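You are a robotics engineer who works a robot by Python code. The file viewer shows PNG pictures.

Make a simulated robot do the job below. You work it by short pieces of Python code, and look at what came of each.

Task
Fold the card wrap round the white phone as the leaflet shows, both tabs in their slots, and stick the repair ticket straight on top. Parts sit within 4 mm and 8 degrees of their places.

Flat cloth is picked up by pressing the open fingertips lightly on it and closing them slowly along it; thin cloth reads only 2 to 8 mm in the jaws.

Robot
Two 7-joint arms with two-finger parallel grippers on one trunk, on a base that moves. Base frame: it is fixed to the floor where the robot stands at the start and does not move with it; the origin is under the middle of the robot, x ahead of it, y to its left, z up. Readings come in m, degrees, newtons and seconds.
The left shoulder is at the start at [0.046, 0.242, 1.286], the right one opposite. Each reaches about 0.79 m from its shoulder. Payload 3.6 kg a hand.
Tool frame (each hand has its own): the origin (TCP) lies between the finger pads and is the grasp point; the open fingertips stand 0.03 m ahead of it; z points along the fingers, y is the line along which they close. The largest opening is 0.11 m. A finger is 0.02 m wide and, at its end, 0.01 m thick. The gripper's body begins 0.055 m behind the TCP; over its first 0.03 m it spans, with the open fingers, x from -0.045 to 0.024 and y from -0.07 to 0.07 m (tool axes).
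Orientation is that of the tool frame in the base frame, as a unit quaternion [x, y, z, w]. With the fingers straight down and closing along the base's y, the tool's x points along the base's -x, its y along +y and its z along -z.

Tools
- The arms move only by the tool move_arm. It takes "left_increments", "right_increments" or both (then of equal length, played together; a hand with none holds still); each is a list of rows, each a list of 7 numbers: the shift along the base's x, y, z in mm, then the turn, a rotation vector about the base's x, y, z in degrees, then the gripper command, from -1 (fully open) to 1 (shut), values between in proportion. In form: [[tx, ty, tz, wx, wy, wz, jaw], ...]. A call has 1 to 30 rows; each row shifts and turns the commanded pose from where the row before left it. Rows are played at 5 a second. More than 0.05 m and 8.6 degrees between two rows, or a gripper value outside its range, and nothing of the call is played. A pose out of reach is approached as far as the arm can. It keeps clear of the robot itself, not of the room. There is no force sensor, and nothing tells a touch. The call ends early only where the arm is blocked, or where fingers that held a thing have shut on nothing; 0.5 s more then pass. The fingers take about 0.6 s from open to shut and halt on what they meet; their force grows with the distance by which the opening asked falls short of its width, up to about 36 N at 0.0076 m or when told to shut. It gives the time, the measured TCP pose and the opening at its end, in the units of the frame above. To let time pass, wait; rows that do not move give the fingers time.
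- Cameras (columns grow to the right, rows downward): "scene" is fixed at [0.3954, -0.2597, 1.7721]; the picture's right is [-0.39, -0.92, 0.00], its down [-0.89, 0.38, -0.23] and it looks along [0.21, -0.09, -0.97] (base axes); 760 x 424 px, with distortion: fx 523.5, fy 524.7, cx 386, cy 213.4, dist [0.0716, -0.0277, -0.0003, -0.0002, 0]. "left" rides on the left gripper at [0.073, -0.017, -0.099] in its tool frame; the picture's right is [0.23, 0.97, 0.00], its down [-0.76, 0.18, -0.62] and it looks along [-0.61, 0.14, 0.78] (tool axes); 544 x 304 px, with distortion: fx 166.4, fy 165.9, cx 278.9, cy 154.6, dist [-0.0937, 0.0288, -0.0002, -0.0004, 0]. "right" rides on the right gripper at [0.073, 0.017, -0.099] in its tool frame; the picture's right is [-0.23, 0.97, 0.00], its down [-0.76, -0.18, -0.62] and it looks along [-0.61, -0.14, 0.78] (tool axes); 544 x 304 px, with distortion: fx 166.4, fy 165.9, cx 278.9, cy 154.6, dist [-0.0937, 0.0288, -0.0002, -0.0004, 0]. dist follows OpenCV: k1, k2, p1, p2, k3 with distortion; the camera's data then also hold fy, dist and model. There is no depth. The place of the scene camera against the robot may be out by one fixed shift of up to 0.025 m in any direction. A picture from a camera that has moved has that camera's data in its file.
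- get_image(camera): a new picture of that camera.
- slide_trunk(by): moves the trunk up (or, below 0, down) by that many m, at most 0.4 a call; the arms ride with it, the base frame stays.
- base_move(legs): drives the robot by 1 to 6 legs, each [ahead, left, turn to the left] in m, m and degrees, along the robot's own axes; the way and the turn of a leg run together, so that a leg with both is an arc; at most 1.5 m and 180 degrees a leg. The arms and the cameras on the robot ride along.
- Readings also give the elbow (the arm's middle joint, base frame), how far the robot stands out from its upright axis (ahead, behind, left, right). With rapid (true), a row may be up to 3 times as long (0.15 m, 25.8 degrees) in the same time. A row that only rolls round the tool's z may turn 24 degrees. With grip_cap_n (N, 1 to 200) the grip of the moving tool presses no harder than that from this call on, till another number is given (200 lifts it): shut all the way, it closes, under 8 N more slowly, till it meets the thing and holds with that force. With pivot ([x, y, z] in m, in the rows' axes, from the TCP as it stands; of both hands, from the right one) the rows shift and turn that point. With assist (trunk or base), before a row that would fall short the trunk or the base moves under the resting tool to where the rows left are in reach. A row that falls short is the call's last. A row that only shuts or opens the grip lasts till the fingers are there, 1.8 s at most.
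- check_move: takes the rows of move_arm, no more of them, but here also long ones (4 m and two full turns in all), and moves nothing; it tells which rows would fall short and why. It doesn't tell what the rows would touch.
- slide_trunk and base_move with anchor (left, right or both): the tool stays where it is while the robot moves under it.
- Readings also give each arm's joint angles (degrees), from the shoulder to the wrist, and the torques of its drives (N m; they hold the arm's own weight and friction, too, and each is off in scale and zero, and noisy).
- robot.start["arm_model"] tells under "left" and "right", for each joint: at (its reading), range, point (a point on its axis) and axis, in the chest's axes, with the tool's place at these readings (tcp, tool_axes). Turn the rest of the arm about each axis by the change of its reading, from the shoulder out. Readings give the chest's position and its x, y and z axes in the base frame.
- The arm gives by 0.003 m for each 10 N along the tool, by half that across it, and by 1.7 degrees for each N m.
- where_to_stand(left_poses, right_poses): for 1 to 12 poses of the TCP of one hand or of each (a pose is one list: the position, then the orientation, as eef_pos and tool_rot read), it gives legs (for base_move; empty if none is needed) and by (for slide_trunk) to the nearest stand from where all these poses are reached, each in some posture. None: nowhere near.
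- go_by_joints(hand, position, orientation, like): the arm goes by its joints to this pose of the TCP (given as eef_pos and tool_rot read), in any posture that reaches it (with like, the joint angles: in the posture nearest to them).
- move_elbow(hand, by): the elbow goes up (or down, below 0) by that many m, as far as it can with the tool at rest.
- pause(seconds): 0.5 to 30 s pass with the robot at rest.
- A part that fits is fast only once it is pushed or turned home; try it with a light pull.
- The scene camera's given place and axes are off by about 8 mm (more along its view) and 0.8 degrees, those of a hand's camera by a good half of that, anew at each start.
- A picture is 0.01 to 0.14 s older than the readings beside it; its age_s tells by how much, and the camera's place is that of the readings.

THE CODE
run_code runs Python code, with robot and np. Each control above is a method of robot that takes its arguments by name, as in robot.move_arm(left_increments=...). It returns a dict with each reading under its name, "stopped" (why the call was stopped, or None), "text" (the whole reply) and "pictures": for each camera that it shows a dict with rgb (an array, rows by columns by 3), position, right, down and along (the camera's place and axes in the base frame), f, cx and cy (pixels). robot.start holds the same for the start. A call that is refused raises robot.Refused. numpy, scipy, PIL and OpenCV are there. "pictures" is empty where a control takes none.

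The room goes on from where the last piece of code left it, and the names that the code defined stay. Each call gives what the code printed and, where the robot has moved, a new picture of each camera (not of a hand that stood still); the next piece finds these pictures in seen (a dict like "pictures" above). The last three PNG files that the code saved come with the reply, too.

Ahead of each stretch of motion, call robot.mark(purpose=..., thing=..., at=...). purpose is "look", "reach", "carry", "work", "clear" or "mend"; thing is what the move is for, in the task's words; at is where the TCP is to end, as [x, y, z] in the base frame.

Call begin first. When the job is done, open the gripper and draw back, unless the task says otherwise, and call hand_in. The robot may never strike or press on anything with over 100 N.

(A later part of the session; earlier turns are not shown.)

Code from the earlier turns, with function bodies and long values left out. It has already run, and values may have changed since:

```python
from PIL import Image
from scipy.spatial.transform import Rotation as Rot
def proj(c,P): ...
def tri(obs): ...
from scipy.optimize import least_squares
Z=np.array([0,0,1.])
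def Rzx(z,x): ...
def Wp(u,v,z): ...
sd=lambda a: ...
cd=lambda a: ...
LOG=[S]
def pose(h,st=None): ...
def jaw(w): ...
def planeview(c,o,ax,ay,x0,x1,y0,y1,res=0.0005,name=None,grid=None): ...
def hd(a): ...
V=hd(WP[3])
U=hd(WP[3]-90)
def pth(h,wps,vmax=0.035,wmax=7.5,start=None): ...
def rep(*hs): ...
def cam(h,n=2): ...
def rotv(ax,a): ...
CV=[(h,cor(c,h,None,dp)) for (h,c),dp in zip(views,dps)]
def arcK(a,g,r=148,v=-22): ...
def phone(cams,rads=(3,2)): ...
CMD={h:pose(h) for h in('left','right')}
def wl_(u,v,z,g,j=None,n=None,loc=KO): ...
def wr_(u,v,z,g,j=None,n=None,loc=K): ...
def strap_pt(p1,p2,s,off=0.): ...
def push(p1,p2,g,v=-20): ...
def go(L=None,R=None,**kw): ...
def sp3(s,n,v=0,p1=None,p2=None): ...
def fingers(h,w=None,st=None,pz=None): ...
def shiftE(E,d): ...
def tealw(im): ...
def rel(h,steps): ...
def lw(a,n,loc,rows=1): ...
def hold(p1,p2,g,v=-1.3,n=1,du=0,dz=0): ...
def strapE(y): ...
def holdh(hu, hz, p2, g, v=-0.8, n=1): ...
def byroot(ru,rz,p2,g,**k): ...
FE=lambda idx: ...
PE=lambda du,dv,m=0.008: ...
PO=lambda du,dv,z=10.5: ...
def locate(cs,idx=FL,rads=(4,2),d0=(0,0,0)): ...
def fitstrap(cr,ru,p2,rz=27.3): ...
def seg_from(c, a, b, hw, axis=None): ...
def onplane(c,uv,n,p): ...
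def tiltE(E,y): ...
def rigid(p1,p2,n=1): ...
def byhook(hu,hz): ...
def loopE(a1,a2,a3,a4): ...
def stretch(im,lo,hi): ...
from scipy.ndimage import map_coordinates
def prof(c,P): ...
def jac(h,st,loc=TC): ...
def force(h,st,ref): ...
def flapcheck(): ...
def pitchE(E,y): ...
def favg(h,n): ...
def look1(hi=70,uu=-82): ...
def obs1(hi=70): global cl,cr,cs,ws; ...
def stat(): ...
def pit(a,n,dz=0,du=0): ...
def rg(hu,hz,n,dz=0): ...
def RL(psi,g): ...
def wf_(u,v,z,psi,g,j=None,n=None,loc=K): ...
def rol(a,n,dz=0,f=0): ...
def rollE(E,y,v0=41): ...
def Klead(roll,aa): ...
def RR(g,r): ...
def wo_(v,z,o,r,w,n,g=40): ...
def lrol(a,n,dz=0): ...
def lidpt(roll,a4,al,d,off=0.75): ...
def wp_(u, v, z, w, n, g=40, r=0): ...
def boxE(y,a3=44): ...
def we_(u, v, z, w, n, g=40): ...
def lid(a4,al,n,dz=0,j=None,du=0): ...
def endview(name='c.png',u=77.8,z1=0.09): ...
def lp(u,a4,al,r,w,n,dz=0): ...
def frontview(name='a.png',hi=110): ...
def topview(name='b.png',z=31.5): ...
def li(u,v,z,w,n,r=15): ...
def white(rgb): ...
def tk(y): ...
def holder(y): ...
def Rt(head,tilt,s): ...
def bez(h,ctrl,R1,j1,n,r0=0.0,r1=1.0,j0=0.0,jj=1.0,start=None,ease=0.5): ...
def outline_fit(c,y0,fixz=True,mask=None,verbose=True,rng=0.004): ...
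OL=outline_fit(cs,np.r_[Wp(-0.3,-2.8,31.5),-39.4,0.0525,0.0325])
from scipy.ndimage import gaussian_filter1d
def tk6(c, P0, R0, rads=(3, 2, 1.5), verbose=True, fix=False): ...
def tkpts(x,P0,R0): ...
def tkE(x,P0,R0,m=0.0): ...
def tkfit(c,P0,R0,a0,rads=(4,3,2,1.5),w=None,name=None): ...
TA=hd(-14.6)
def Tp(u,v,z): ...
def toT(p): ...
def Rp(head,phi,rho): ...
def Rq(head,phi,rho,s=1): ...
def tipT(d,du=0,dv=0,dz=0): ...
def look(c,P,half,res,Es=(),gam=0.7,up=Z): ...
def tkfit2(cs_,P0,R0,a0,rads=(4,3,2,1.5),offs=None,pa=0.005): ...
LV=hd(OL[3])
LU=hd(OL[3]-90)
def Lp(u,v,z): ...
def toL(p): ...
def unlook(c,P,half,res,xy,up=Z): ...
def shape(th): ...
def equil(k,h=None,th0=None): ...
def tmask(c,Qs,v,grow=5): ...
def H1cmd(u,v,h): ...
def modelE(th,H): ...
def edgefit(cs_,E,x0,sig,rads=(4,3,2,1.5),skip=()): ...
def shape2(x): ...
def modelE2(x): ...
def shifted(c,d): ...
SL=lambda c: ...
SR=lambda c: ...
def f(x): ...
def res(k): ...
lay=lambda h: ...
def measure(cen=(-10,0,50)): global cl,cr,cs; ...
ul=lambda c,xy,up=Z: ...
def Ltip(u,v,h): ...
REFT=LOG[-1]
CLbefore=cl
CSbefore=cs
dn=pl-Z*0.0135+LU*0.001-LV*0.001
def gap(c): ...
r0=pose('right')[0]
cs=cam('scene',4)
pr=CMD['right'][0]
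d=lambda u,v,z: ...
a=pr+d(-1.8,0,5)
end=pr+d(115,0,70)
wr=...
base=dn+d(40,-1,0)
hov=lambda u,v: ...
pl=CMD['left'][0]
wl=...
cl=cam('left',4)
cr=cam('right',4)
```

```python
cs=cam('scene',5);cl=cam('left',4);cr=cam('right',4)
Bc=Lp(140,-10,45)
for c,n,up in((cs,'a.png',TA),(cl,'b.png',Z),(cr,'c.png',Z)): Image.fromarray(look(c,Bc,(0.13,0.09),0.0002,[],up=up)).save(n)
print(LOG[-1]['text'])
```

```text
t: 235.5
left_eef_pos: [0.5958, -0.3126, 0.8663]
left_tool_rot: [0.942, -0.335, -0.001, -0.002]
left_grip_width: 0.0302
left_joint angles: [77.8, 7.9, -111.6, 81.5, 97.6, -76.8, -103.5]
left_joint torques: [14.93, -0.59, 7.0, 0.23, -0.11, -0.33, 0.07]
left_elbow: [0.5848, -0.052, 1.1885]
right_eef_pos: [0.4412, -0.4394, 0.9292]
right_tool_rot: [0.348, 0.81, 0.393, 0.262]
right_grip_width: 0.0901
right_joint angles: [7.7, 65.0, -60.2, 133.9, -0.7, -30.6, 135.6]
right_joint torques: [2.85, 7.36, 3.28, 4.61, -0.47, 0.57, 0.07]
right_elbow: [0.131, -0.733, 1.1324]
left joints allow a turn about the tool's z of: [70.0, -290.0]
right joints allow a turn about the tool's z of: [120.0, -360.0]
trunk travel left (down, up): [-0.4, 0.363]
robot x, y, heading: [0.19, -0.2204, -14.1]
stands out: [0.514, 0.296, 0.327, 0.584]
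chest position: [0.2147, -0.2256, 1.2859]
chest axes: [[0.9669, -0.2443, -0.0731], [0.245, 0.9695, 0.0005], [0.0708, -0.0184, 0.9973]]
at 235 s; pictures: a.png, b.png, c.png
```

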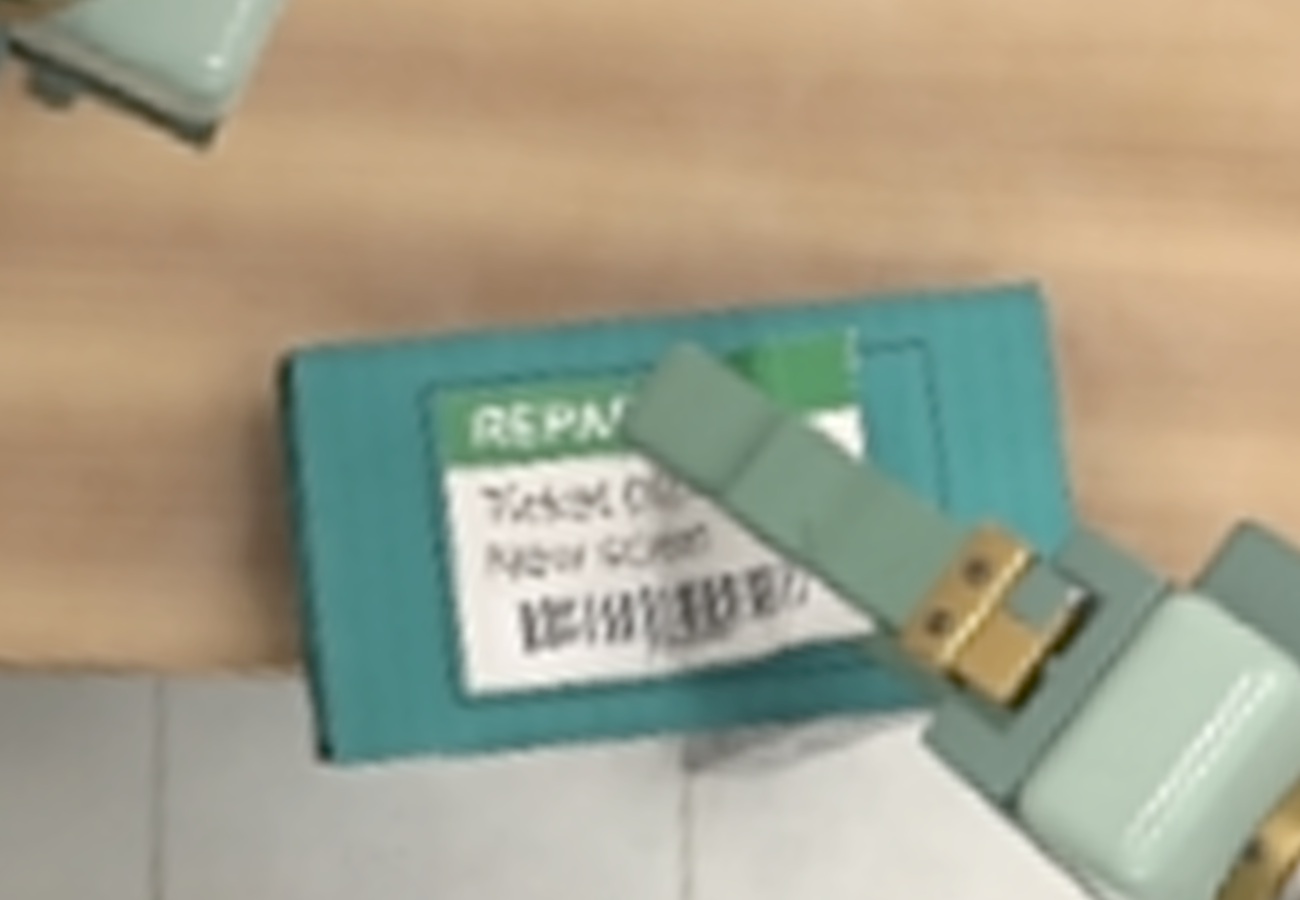

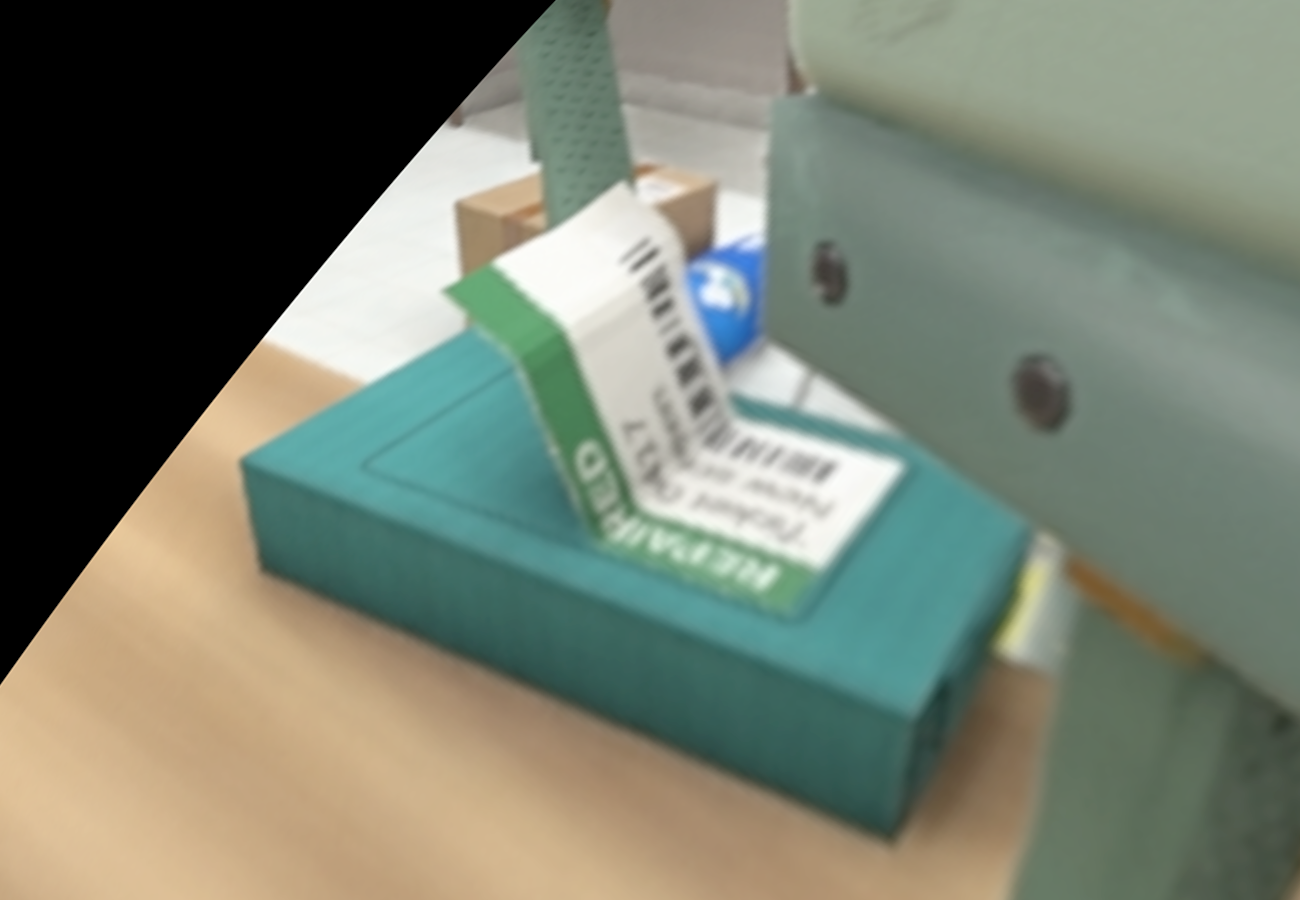

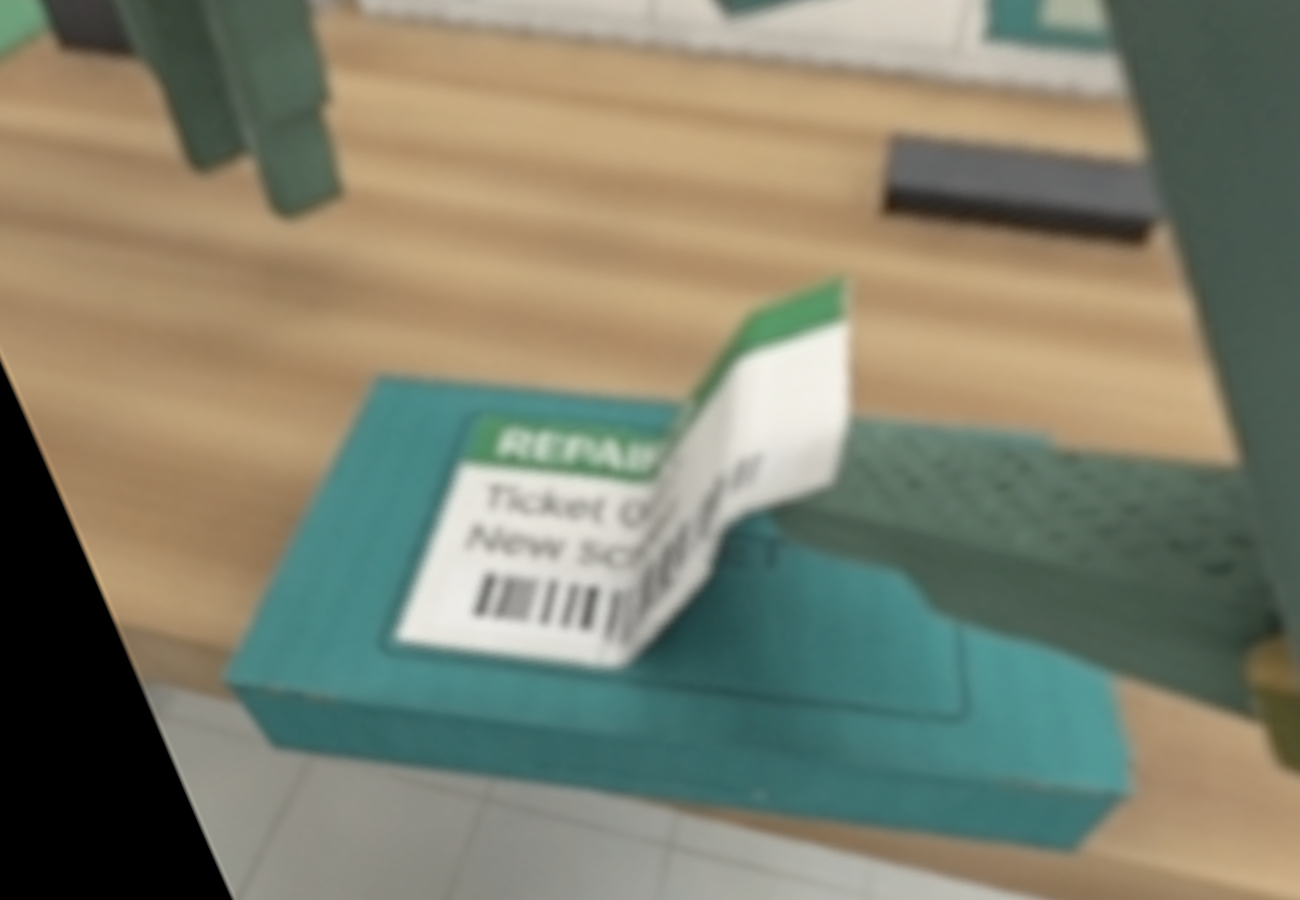

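```python
ul=lambda c,xy,up=Z:unlook(c,Bc,(0.13,0.09),0.0002,xy,up)
def boxf(x):
    R_=Rot.from_rotvec([x[4],x[5],0],degrees=True).as_matrix();B=np.c_[hd(x[3]-90),hd(x[3]),Z]
    return np.array(x[:3]),B@R_
def bp(x,u,v,z=0):
    c_,M=boxf(x);return c_+M@np.array([u,v,z])/1000
obs=[(cs,ul(cs,(420,382),TA),(-52.5,32.3)),(cs,ul(cs,(925,342),TA),(52.5,32.3)),(cs,ul(cs,(455,712),TA),(-52.5,-32.3)),(cs,ul(cs,(1040,282),TA),(78.3,42)),(cs,ul(cs,(292,352),TA),(-78.3,42)),
(cl,ul(cl,(797,625)),(-52.5,32.3)),(cl,ul(cl,(358,466)),(52.5,32.3)),(cl,ul(cl,(240,462)),(78.3,42)),(cl,ul(cl,(907,717)),(-78.3,42)),
(cr,ul(cr,(378,648)),(-52.5,-32.3)),(cr,ul(cr,(968,720)),(52.5,-32.3)),(cr,ul(cr,(470,408)),(-52.5,32.3)),(cr,ul(cr,(378,376)),(-78.3,42)),(cr,ul(cr,(226,680)),(-78.3,-42)),(cr,ul(cr,(1133,792)),(78.3,-42))]
for fixed in(0,1):
    def f(x):
        off={id(cs):np.zeros(3),id(cl):x[6:9]/1000,id(cr):x[9:12]/1000}
        return np.r_[np.concatenate([proj(c,bp(x,*q)+off[id(c)])[0]-uv for c,uv,q in obs]),0.3*x[6:]/1.5,fixed*100*x[4:6]]
    s=least_squares(f,np.r_[Lp(140,-10,32),-5,0,0,np.zeros(6)],x_scale='jac');print(s.x[:3].round(4),toL(s.x[:3]).round(1),s.x[3:].round(1),np.sqrt(np.mean(s.fun**2)).round(2))
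    if not fixed: XB=s.x.copy()
E_=hd(-14.8)
print('from table edge',[round((bp(XB,u,v,-31)@E_-0.5286)*1000) for u,v in[(0,0),(-78,-42),(78,-42),(78,42),(-78,42)]])
p,R=pose('right');Ft=p+R@np.array([0,-0.045,0.03]);c_,M=boxf(XB);toB=lambda P:M.T@(P-c_)*1000
print('lower tip in box',toB(Ft).round(1),'axes',(M.T@R).round(2))
for nm,o in dict(near=[(cl,ul(cl,(622,180))),(cr,ul(cr,(838,484)))],far=[(cl,ul(cl,(442,292))),(cr,ul(cr,(846,274))),(cs,ul(cs,(855,324),TA))],green=[(cl,ul(cl,(494,264))),(cr,ul(cr,(847,320))),(cs,ul(cs,(862,404),TA))],h1g=[(cl,ul(cl,(568,333))),(cr,ul(cr,(733,362)))],h1n=[(cl,ul(cl,(680,235))),(cr,ul(cr,(728,524)))]).items():
    P_,e=tri(o);print(nm,toB(P_).round(1),'tool',(R.T@(P_-p)*1000).round(1),e)
print(force('right',LOG[-1],REFT))
for c,n in((cl,'b.png'),(cr,'c.png')): Image.fromarray(np.hstack([look(c,Ft,(0.035,0.04),0.0001,E,0.8) for E in([],[fingers('right')])])).save(n)
```

```text
[ 0.4631 -0.4304  0.8301] [155.5 -16.3  30.1] [-8.1  0.3  0.1 -1.2 -1.8 -1.   2.3  1.1  0.7] 0.42
[ 0.4631 -0.4303  0.8302] [155.5 -16.3  30.2] [-8.1  0.   0.  -1.3 -1.8 -1.   2.3  1.1  0.6] 0.43
from table edge [29, -22, -3, 80, 62]
lower tip in box [ 17.8 -14.5  45.8] axes [[-0.67 -0.5  -0.55]
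 [-0.72  0.3   0.62]
 [-0.15  0.82 -0.56]]
near [ 21.8 -27.7  53.6] tool [  5.7 -44.5  15.1] [array([-0.1, -0. ]), array([0. , 0.1])]
far [25.5 30.9 47.9] tool [-38.3 -33.6  52.9] [array([1.1, 0.4]), array([-0.6,  1. ]), array([-1. ,  0.1])]
green [25.1 15.4 48.6] tool [-26.9 -37.5  43.1] [array([1.3, 0.7]), array([-0.9,  0.7]), array([-0.9, -0.1])]
h1g [ 5.8 16.6 37.5] tool [-13.2 -36.6  60.6] [array([-1.3,  0.1]), array([0.2, 0.8])]
h1n [  7.2 -28.3  43.5] tool [ 17.5 -45.7  28.4] [array([-0.1,  0. ]), array([0. , 0.1])]
[13.0055 -1.6261  6.9073]
at 235 s; pictures: b.png, c.png
```

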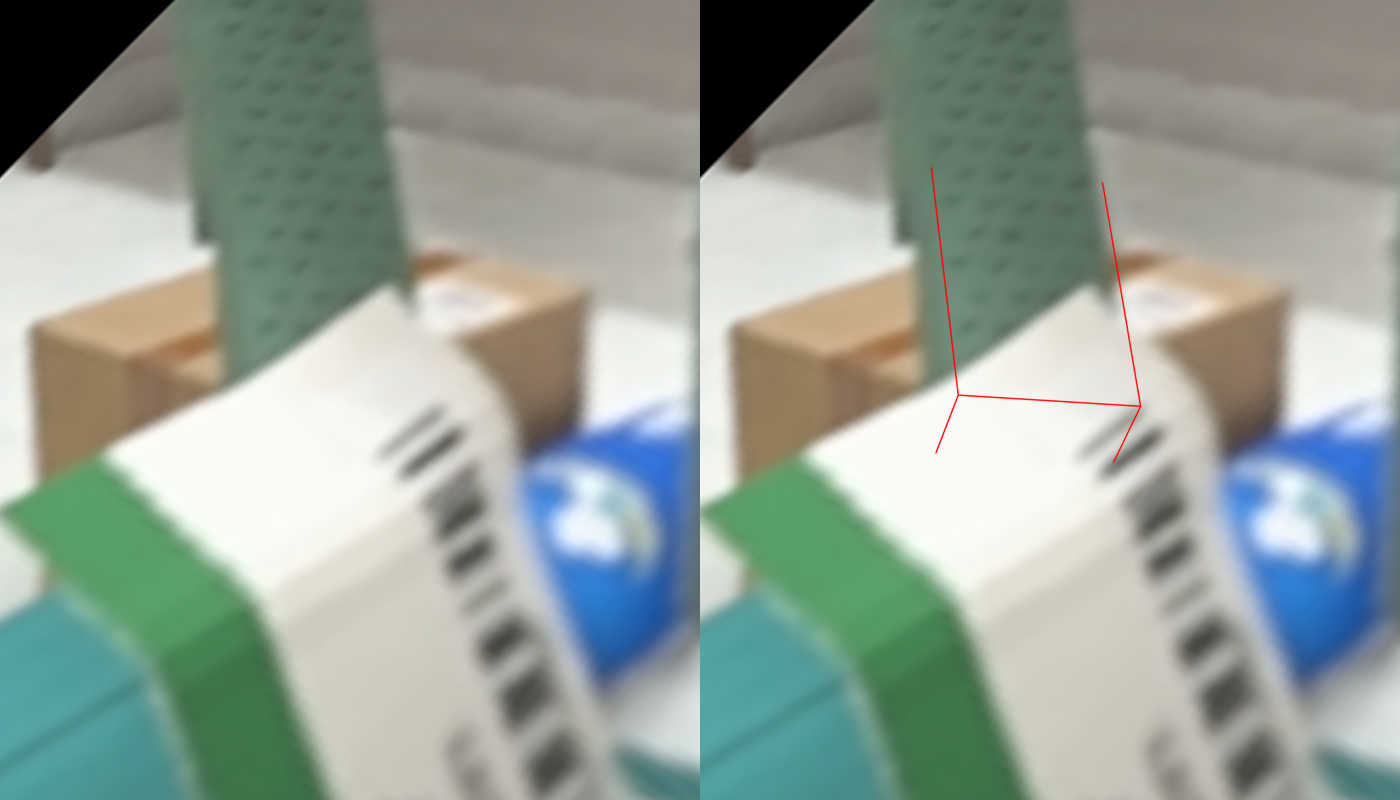

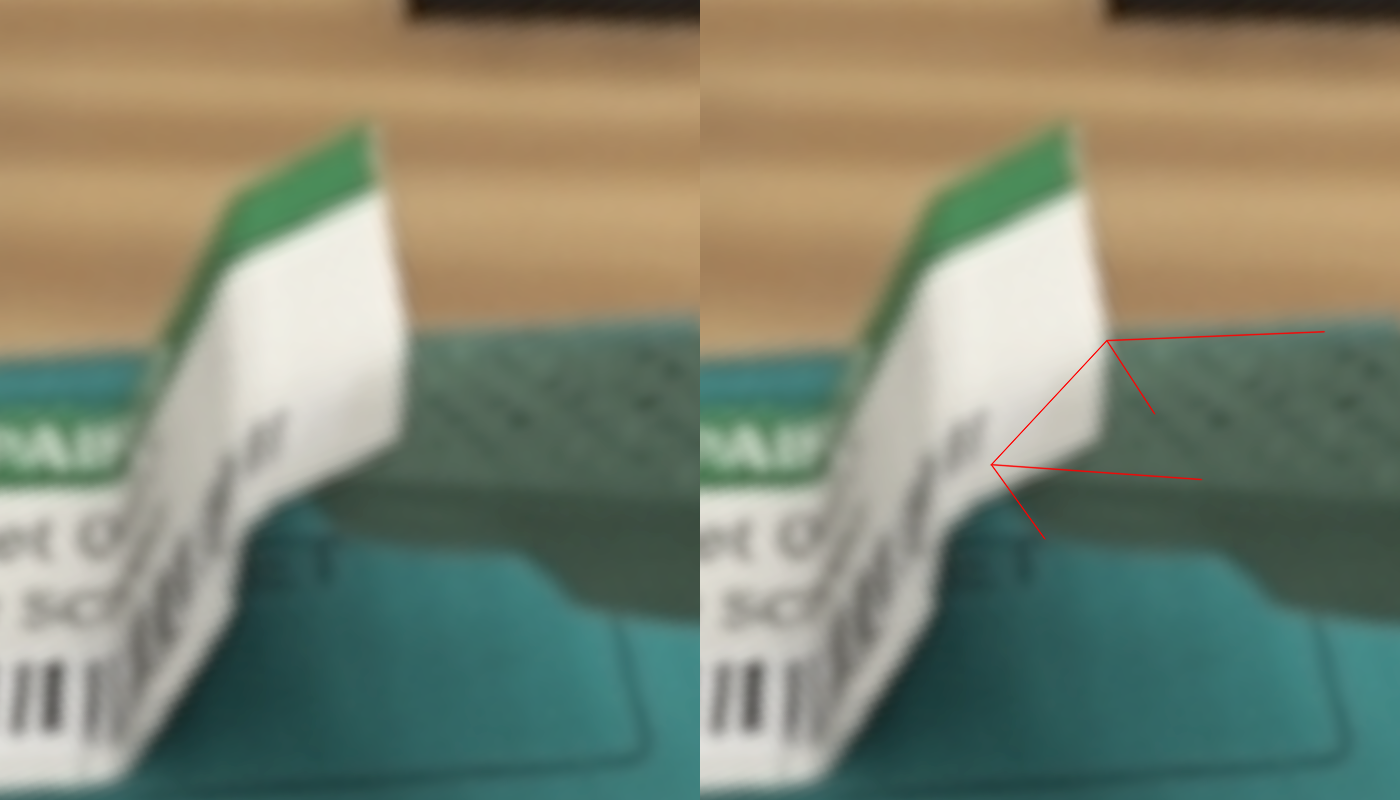

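```python
OL1=OL.copy();zpress=base[2]
OL=np.r_[XB[0],XB[1],0.8315,XB[3],OL1[4:]];LV=hd(OL[3]);LU=hd(OL[3]-90);d=lambda u,v,z:(LU*u+LV*v+Z*z)/1000
pr,RH=CMD['right'];wr=[]
for r_,an,w_ in zip((52,50.5,50,50,50,50,50,50.5,51,52),(56,53,48.5,43.5,38.5,33.5,28.5,24,20,17),(84,77,69,61,53,45,37,30,30,30)):
    tip=d(-10+r_*cd(an)-19.2,0,r_*sd(an)-45.1)
    wr.append((pr+tip-RH[:,1]*(90-w_)/2000,RH,jaw(w_/1000),1))
RLq=Rzx(-Z,-LU);pin=Lp(-30,0,0);pin[2]=zpress-0.001;pl=CMD['left'][0]
wl=bez('left',[pl+Z*0.03,pin+Z*0.045-LU*0.04,pin+Z*0.012],RLq,jaw(0.014),18,r0=0,r1=0.9,j0=0.1,jj=0.4)
def cloud(h,p,R,w):
    s=1 if h=='right' else -1;B=[((-.024,.024),(-.07,.07),(-.085,-.055)),((-.045,0),(-.02,.02),(-.13,-.055)),((-.032,.032),(-.072,.072),(-.14,-.085)),((-.045,.045),(-.045,.045),(-.3,-.14)),((.06,.1),(s*.017-.018,s*.017+.018),(-.135,-.09)),((-.011,.011),(w/2,w/2+.011),(0,.03)),((-.011,.011),(-w/2-.011,-w/2),(0,.03)),((-.013,.013),(w/2,w/2+.022),(-.055,0.005)),((-.013,.013),(-w/2-.022,-w/2),(-.055,0.005))]
    return np.vstack([np.stack(np.meshgrid(*[np.linspace(a,b,max(2,int((b-a)/.008)+1)) for a,b in bx]),-1).reshape(-1,3) for bx in B])@R.T+p
from scipy.spatial import cKDTree
dm=[]
for i,a in enumerate(wl+[(pin,RLq,jaw(0.014),1)]):
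    b=wr[min(i,9)];dm.append(cKDTree(cloud('right',b[0],b[1],(1-b[2])*.055)).query(cloud('left',a[0],a[1],(1-a[2])*.055))[0].min())
    print(i,toL(a[0]-Z*.03).round(),round(dm[-1]*1000))
assert min(dm)>0.012
robot.mark(purpose='mend',thing='repair ticket',at=[float(x) for x in pin])
go(L=pth('left',wl),R=pth('right',wr));rep();REFT=LOG[-1]
cs=cam('scene',4);cl=cam('left',4);cr=cam('right',4)
planeview(cl,Lp(0,0,31.7),LU,LV,-0.095,0.095,-0.06,0.06,0.00017,'b.png',0.01)
Image.fromarray(look(cr,Lp(0,-10,35),(0.10,0.07),0.00018)).save('c.png')
```

```text
0 [-135.  112.   41.] 68
1 [-132.  108.   46.] 71
2 [-129.  102.   51.] 75
3 [-124.   94.   54.] 78
4 [-119.   86.   56.] 83
5 [-113.   77.   58.] 89
6 [-106.   68.   60.] 96
7 [-99.  59.  60.] 102
8 [-92.  49.  61.] 94
9 [-85.  40.  60.] 87
10 [-77.  31.  59.] 79
11 [-69.  23.  57.] 70
12 [-61.  16.  55.] 61
13 [-54.  10.  52.] 51
14 [-47.   5.  49.] 42
15 [-40.   2.  45.] 34
16 [-34.   0.  41.] 28
17 [-30.  -0.  38.] 23
18 [-30.  -0.  26.] 13
left t 239.4 W [128.4 -36.7  68.6] tip [128.4 -36.8  38.6] err [-0.5  0.1  0.7] [-0.2  0.  -0.3] w 0.0142 
   q [78.3, -12.4, -117.6, 80.4, 98.9, -76.0, 36.8] tau [12.81, -2.16, 6.64, -0.01, -0.19, -0.28, 0.02]
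right t 239.4 W [212.  -23.2  75.2] tip [188.2 -15.4  58.6] err [-0.1  0.6  1.1] [-0.2  0.2  0.4] w 0.0301 
   q [-1.9, 64.2, -53.7, 122.5, -16.3, -15.4, 139.4] tau [2.55, 9.38, 2.97, 4.8, -0.21, 0.45, 0.06]
at 239 s; pictures: scene, right, left, b.png, c.png
```

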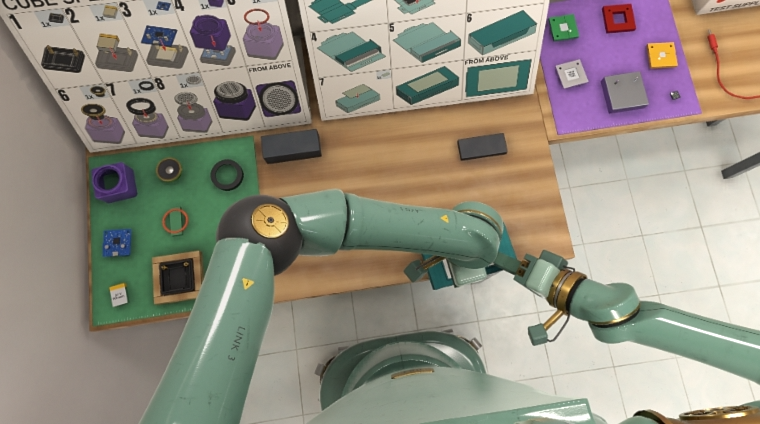

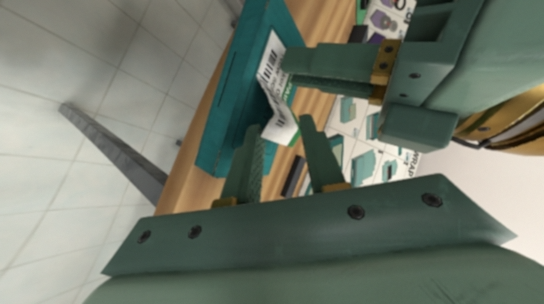

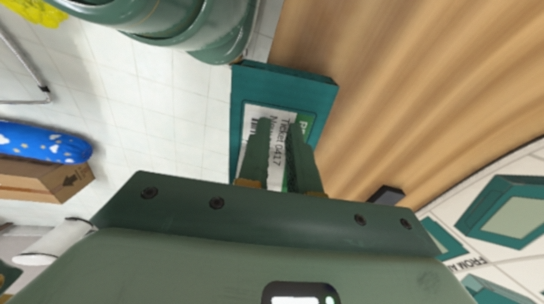

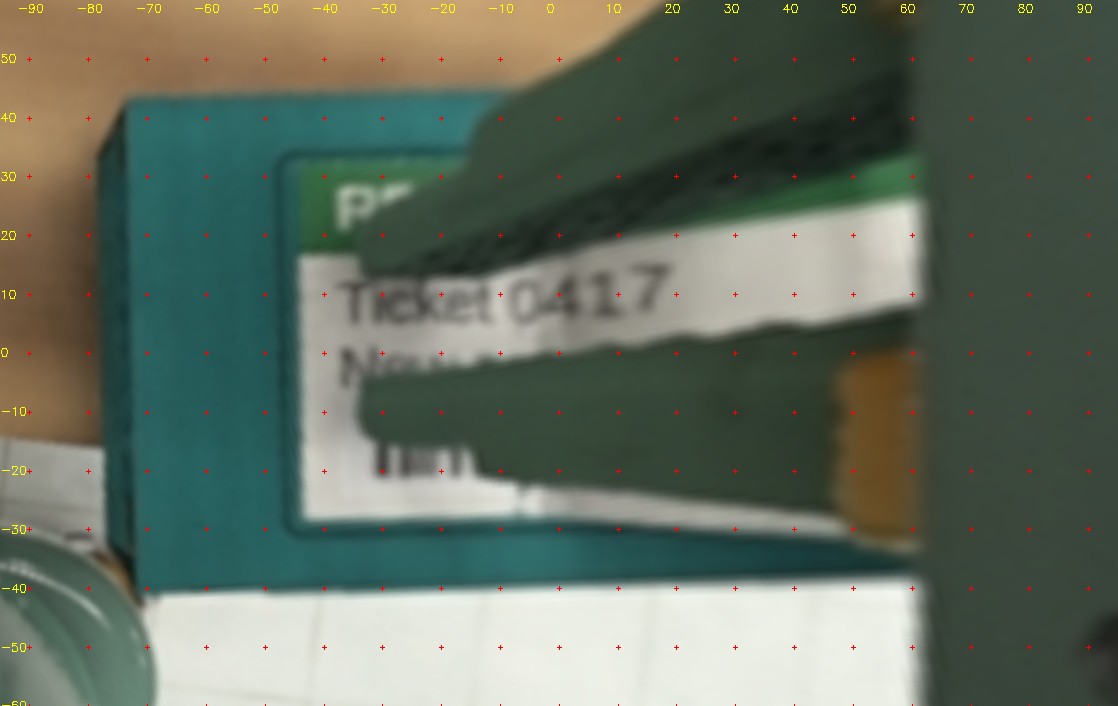

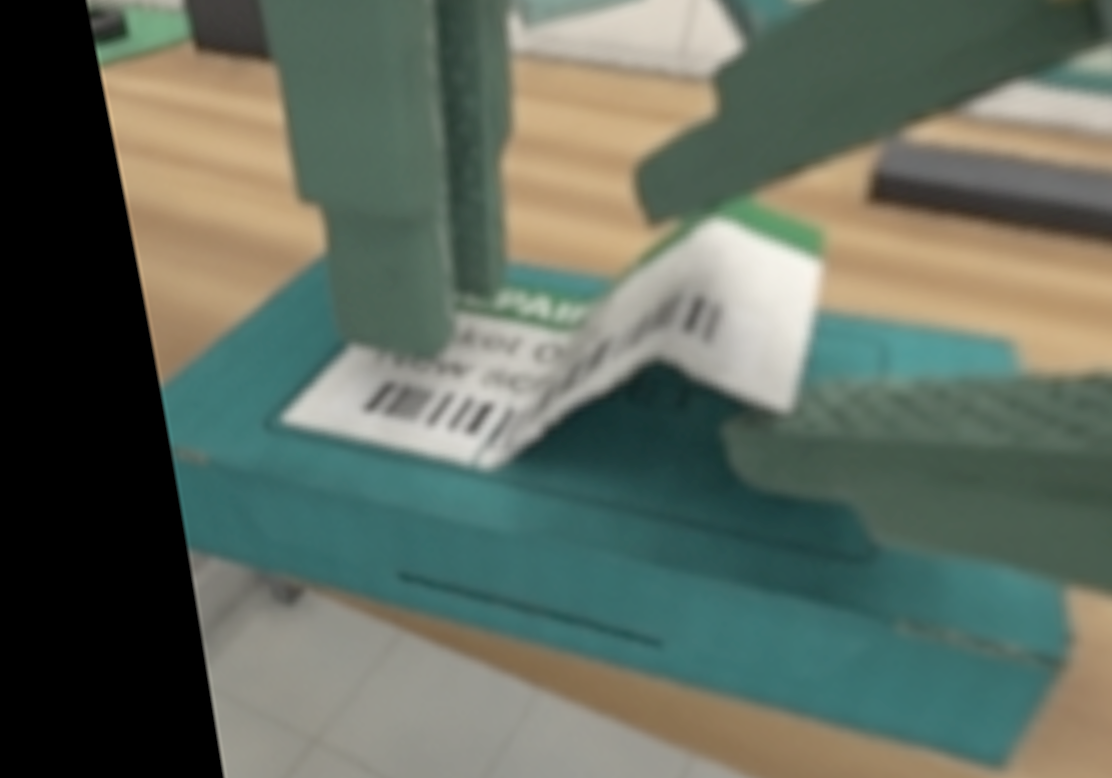

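```python
pin=pin+d(0,1.5,0);pr=CMD['right'][0]
robot.mark(purpose='mend',thing='repair ticket',at=[float(x) for x in pr+d(14,0,0)])
go(L=pth('left',[(pin+Z*0.005,None,None,1),(pin,None,None,2)]),R=pth('right',[(pr,None,None,3),(pr+d(5,0,0),None,None,1),(pr+d(13,0,0),None,None,3)]));rep();print(force('left',LOG[-1],REFT).round(1),force('right',LOG[-1],REFT).round(1))
cl=cam('left',4);cr=cam('right',4)
planeview(cl,Lp(0,0,31.7),LU,LV,-0.095,0.095,-0.06,0.06,0.00017,'b.png',0.01)
Image.fromarray(look(cr,Lp(10,-10,35),(0.10,0.07),0.00018)).save('c.png')
```

```text
left t 241.2 W [128.1 -34.6  61.6] tip [128.1 -34.6  31.6] err [0.  0.9 5.7] [ 0.1  0.1 -0.2] w 0.0142 
   q [77.1, -12.6, -118.0, 78.9, 97.9, -75.4, 35.8] tau [9.48, -2.32, 4.62, -0.86, -0.24, -0.02, 0.06]
right t 241.2 W [222.4 -17.5  75.7] tip [198.6  -9.7  59.1] err [-0.9 -0.3  1.6] [-0.2  0.2  0.4] w 0.0301 
   q [-4.1, 65.5, -51.0, 121.7, -17.6, -12.6, 139.8] tau [1.98, 8.66, 3.13, 4.18, -0.31, 0.49, 0.03]
[  1.8   1.1 -10.8] [-2.5  0.9 -2.5]
at 241 s; pictures: scene, right, left, b.png, c.png
```

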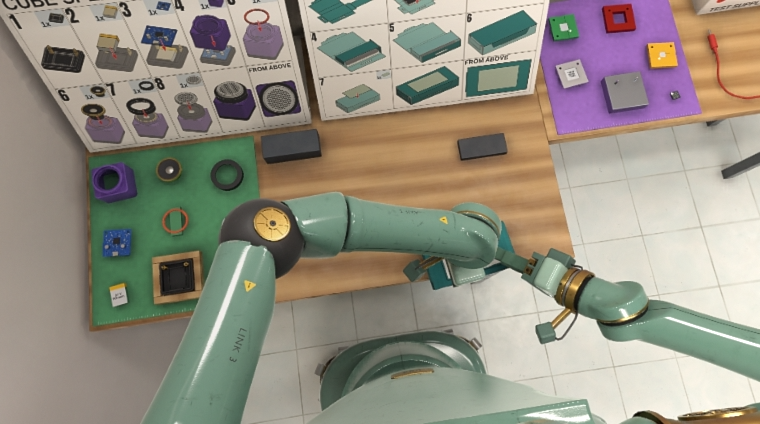

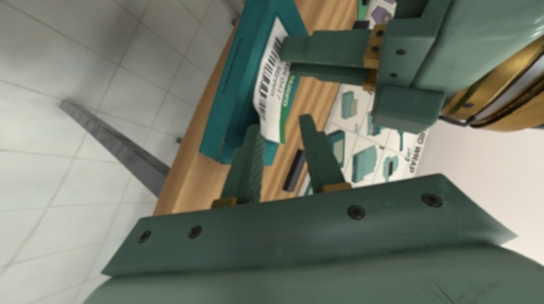

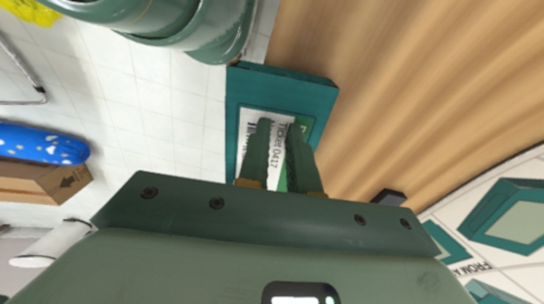

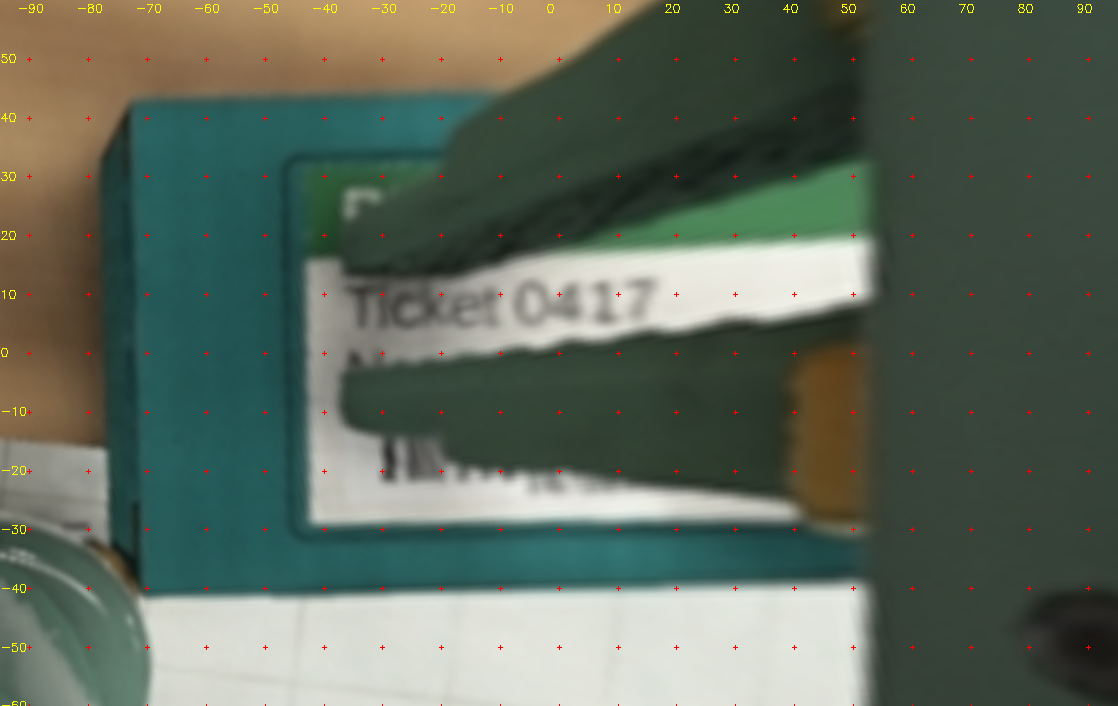

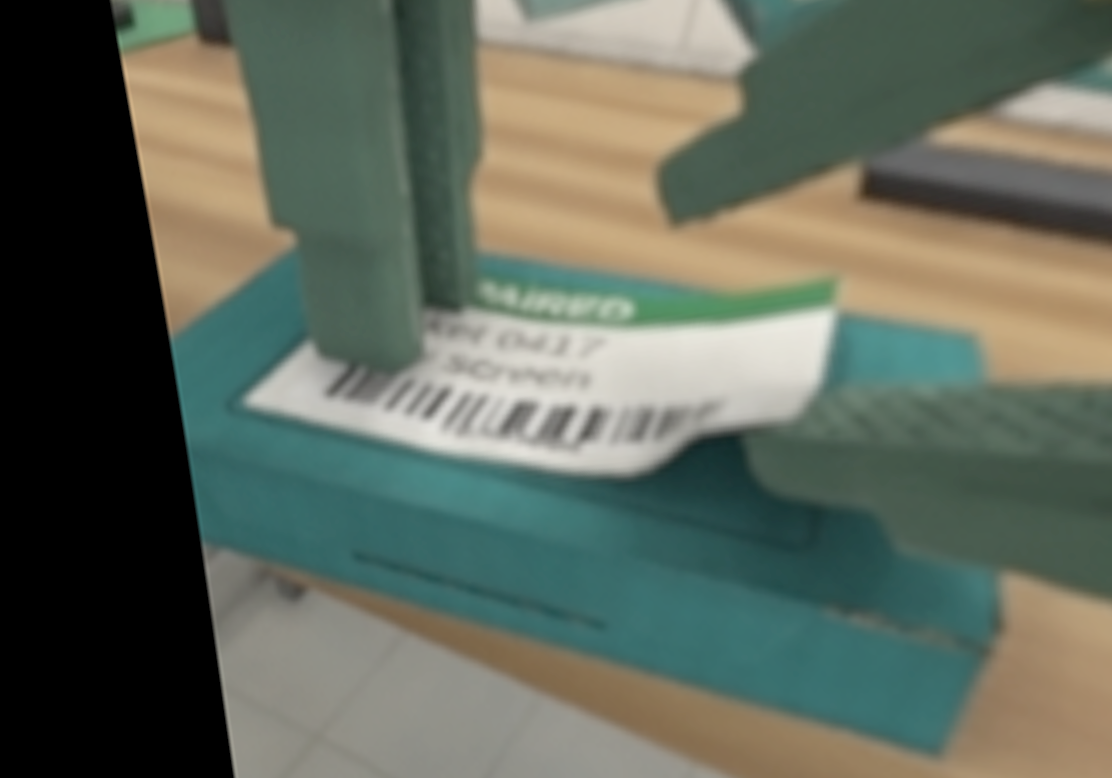

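```python
REFR=LOG[-1];ims=[]
for i in range(2):
    pr=CMD['right'][0]
    go(R=pth('right',[(pr+d(4,0,-0.5),None,None,2)]))
    fr=force('right',LOG[-1],REFR);er=(pose('right')[0]-CMD['right'][0])@np.c_[LU,LV,Z]*1000
    print(toL(pose('left')[0]).round(1),force('left',LOG[-1],REFR).round(1),er.round(1),fr.round(1))
    cr=cam('right',3);ims.append(look(cr,Lp(20,-10,32),(0.09,0.04),0.00016))
    if np.linalg.norm(fr)>8: break
cl=cam('left',4)
planeview(cl,Lp(0,0,31.7),LU,LV,-0.095,0.095,-0.06,0.06,0.00017,'b.png',0.01)
Image.fromarray(np.vstack(ims)).save('c.png')
```

```text
[-29.5   2.3  61.6] [-0.2 -0.1 -1.2] [-1.5  2.1  1.7] [ 2.8 -0.8  2.2]
[-29.4   2.3  61.6] [-0.4 -0.2  0.2] [-0.4  0.8  1.7] [ 3.4 -1.1  2.8]
at 243 s; pictures: scene, right, b.png, c.png
```

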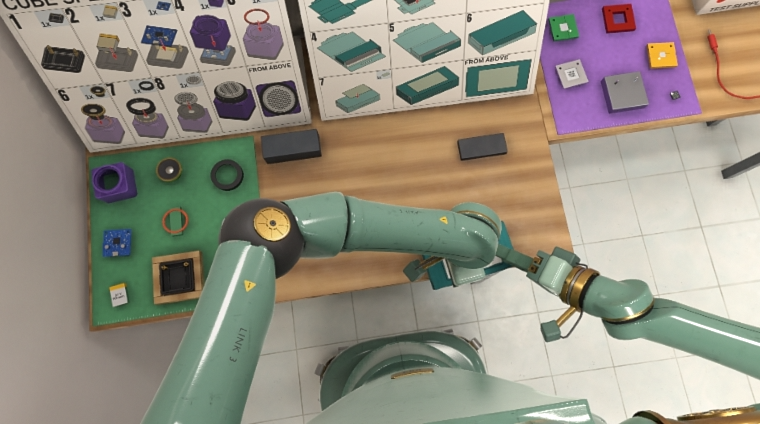

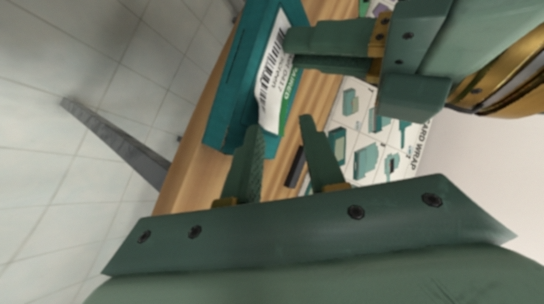

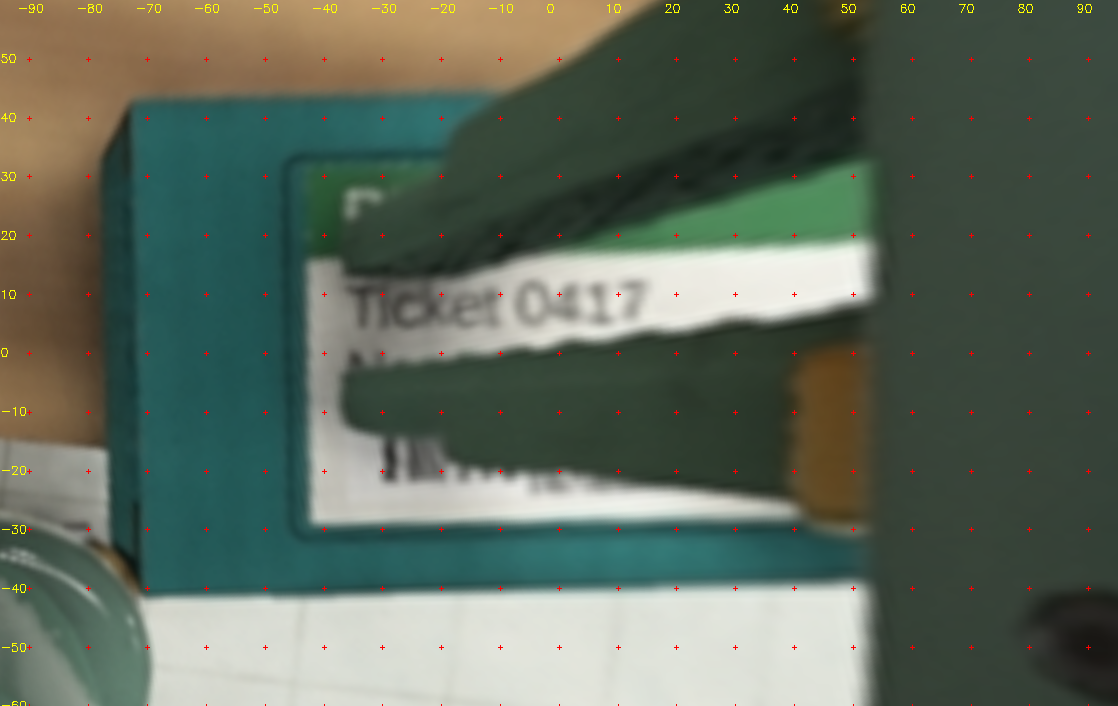

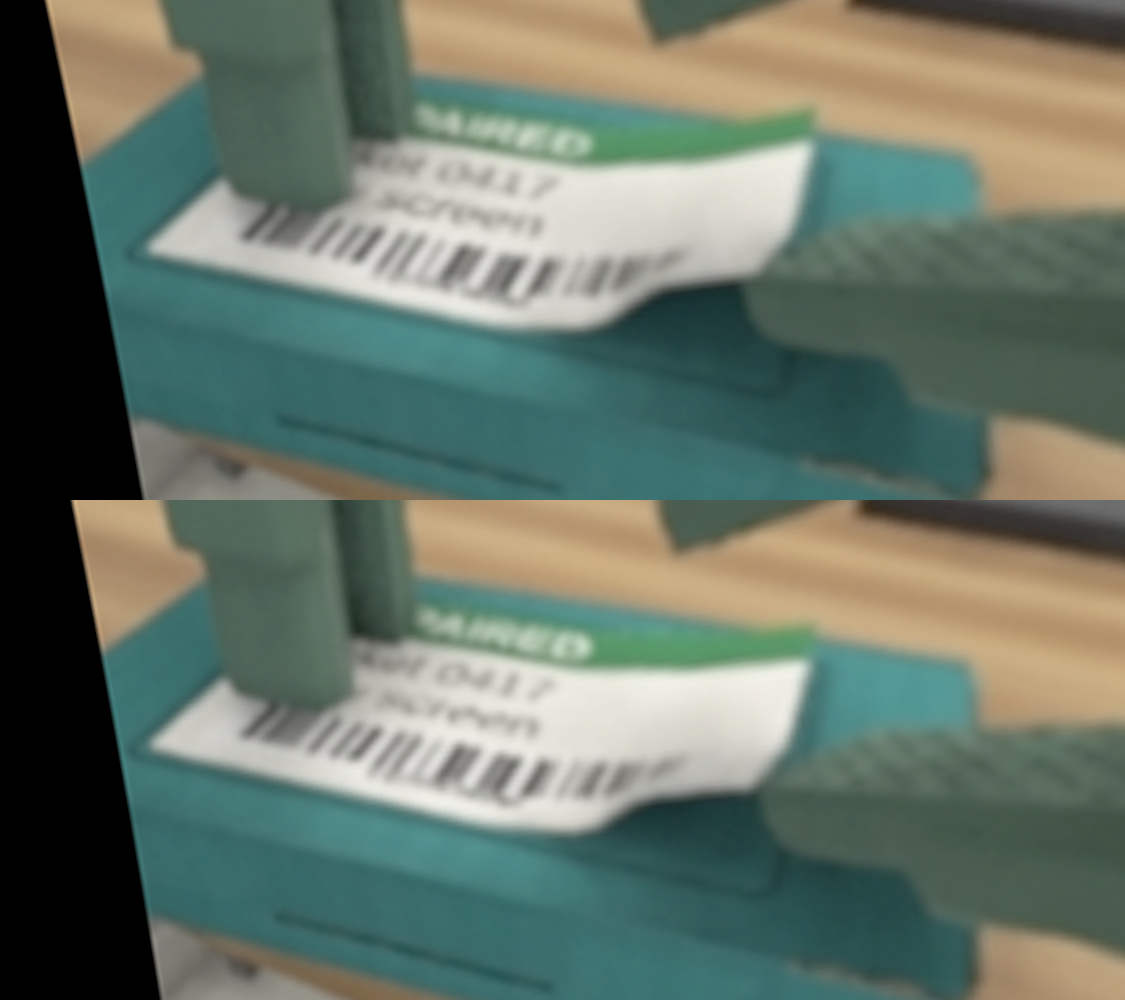

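```python
pr=CMD['right'][0];a=pr+d(14,0,1);end=pr+d(95,15,75)
wr=[(pr+d(5,0,0),None,None,1),(a,None,None,1)]+bez('right',[a+d(35,3,15),end],rotv(Z,15)@CMD['right'][1],-1.0,6,j0=0.35,jj=1.0,start=(a,CMD['right'][1]))
robot.mark(purpose='clear',thing='repair ticket',at=[float(x) for x in end])
go(R=pth('right',wr));rep()
cl=cam('left',4);cr=cam('right',4)
planeview(cl,Lp(0,0,31.7),LU,LV,-0.095,0.095,-0.06,0.06,0.00017,'b.png',0.01)
Image.fromarray(look(cr,Lp(10,-10,25),(0.10,0.06),0.00018)).save('c.png')
planeview(CV[0][1],Wp(0,0,1.5),U,V,-0.20,0.24,-0.14,0.24,0.0004,'a.png',0.02);
```

```text
left t 244.7 W [128.4 -34.4  61.6] tip [128.4 -34.4  31.6] err [0.2 1.1 5.7] [ 0.1 -0.  -0.2] w 0.0144 
   q [77.1, -12.6, -118.0, 78.9, 97.8, -75.3, 35.8] tau [9.33, -2.0, 4.35, -1.31, -0.12, -0.11, 0.05]
right t 244.7 W [304.4  48.8 149.6] tip [279.5  50.3 132.9] err [-0.1  0.8  1.5] [ 0.1 -0.1  0.3] w 0.1098 
   q [-3.0, 88.0, -40.9, 117.0, -23.2, 23.1, 137.8] tau [3.2, 12.73, 4.25, 2.27, 0.13, 0.55, 0.0]
at 245 s; pictures: scene, right, b.png, c.png, a.png
```

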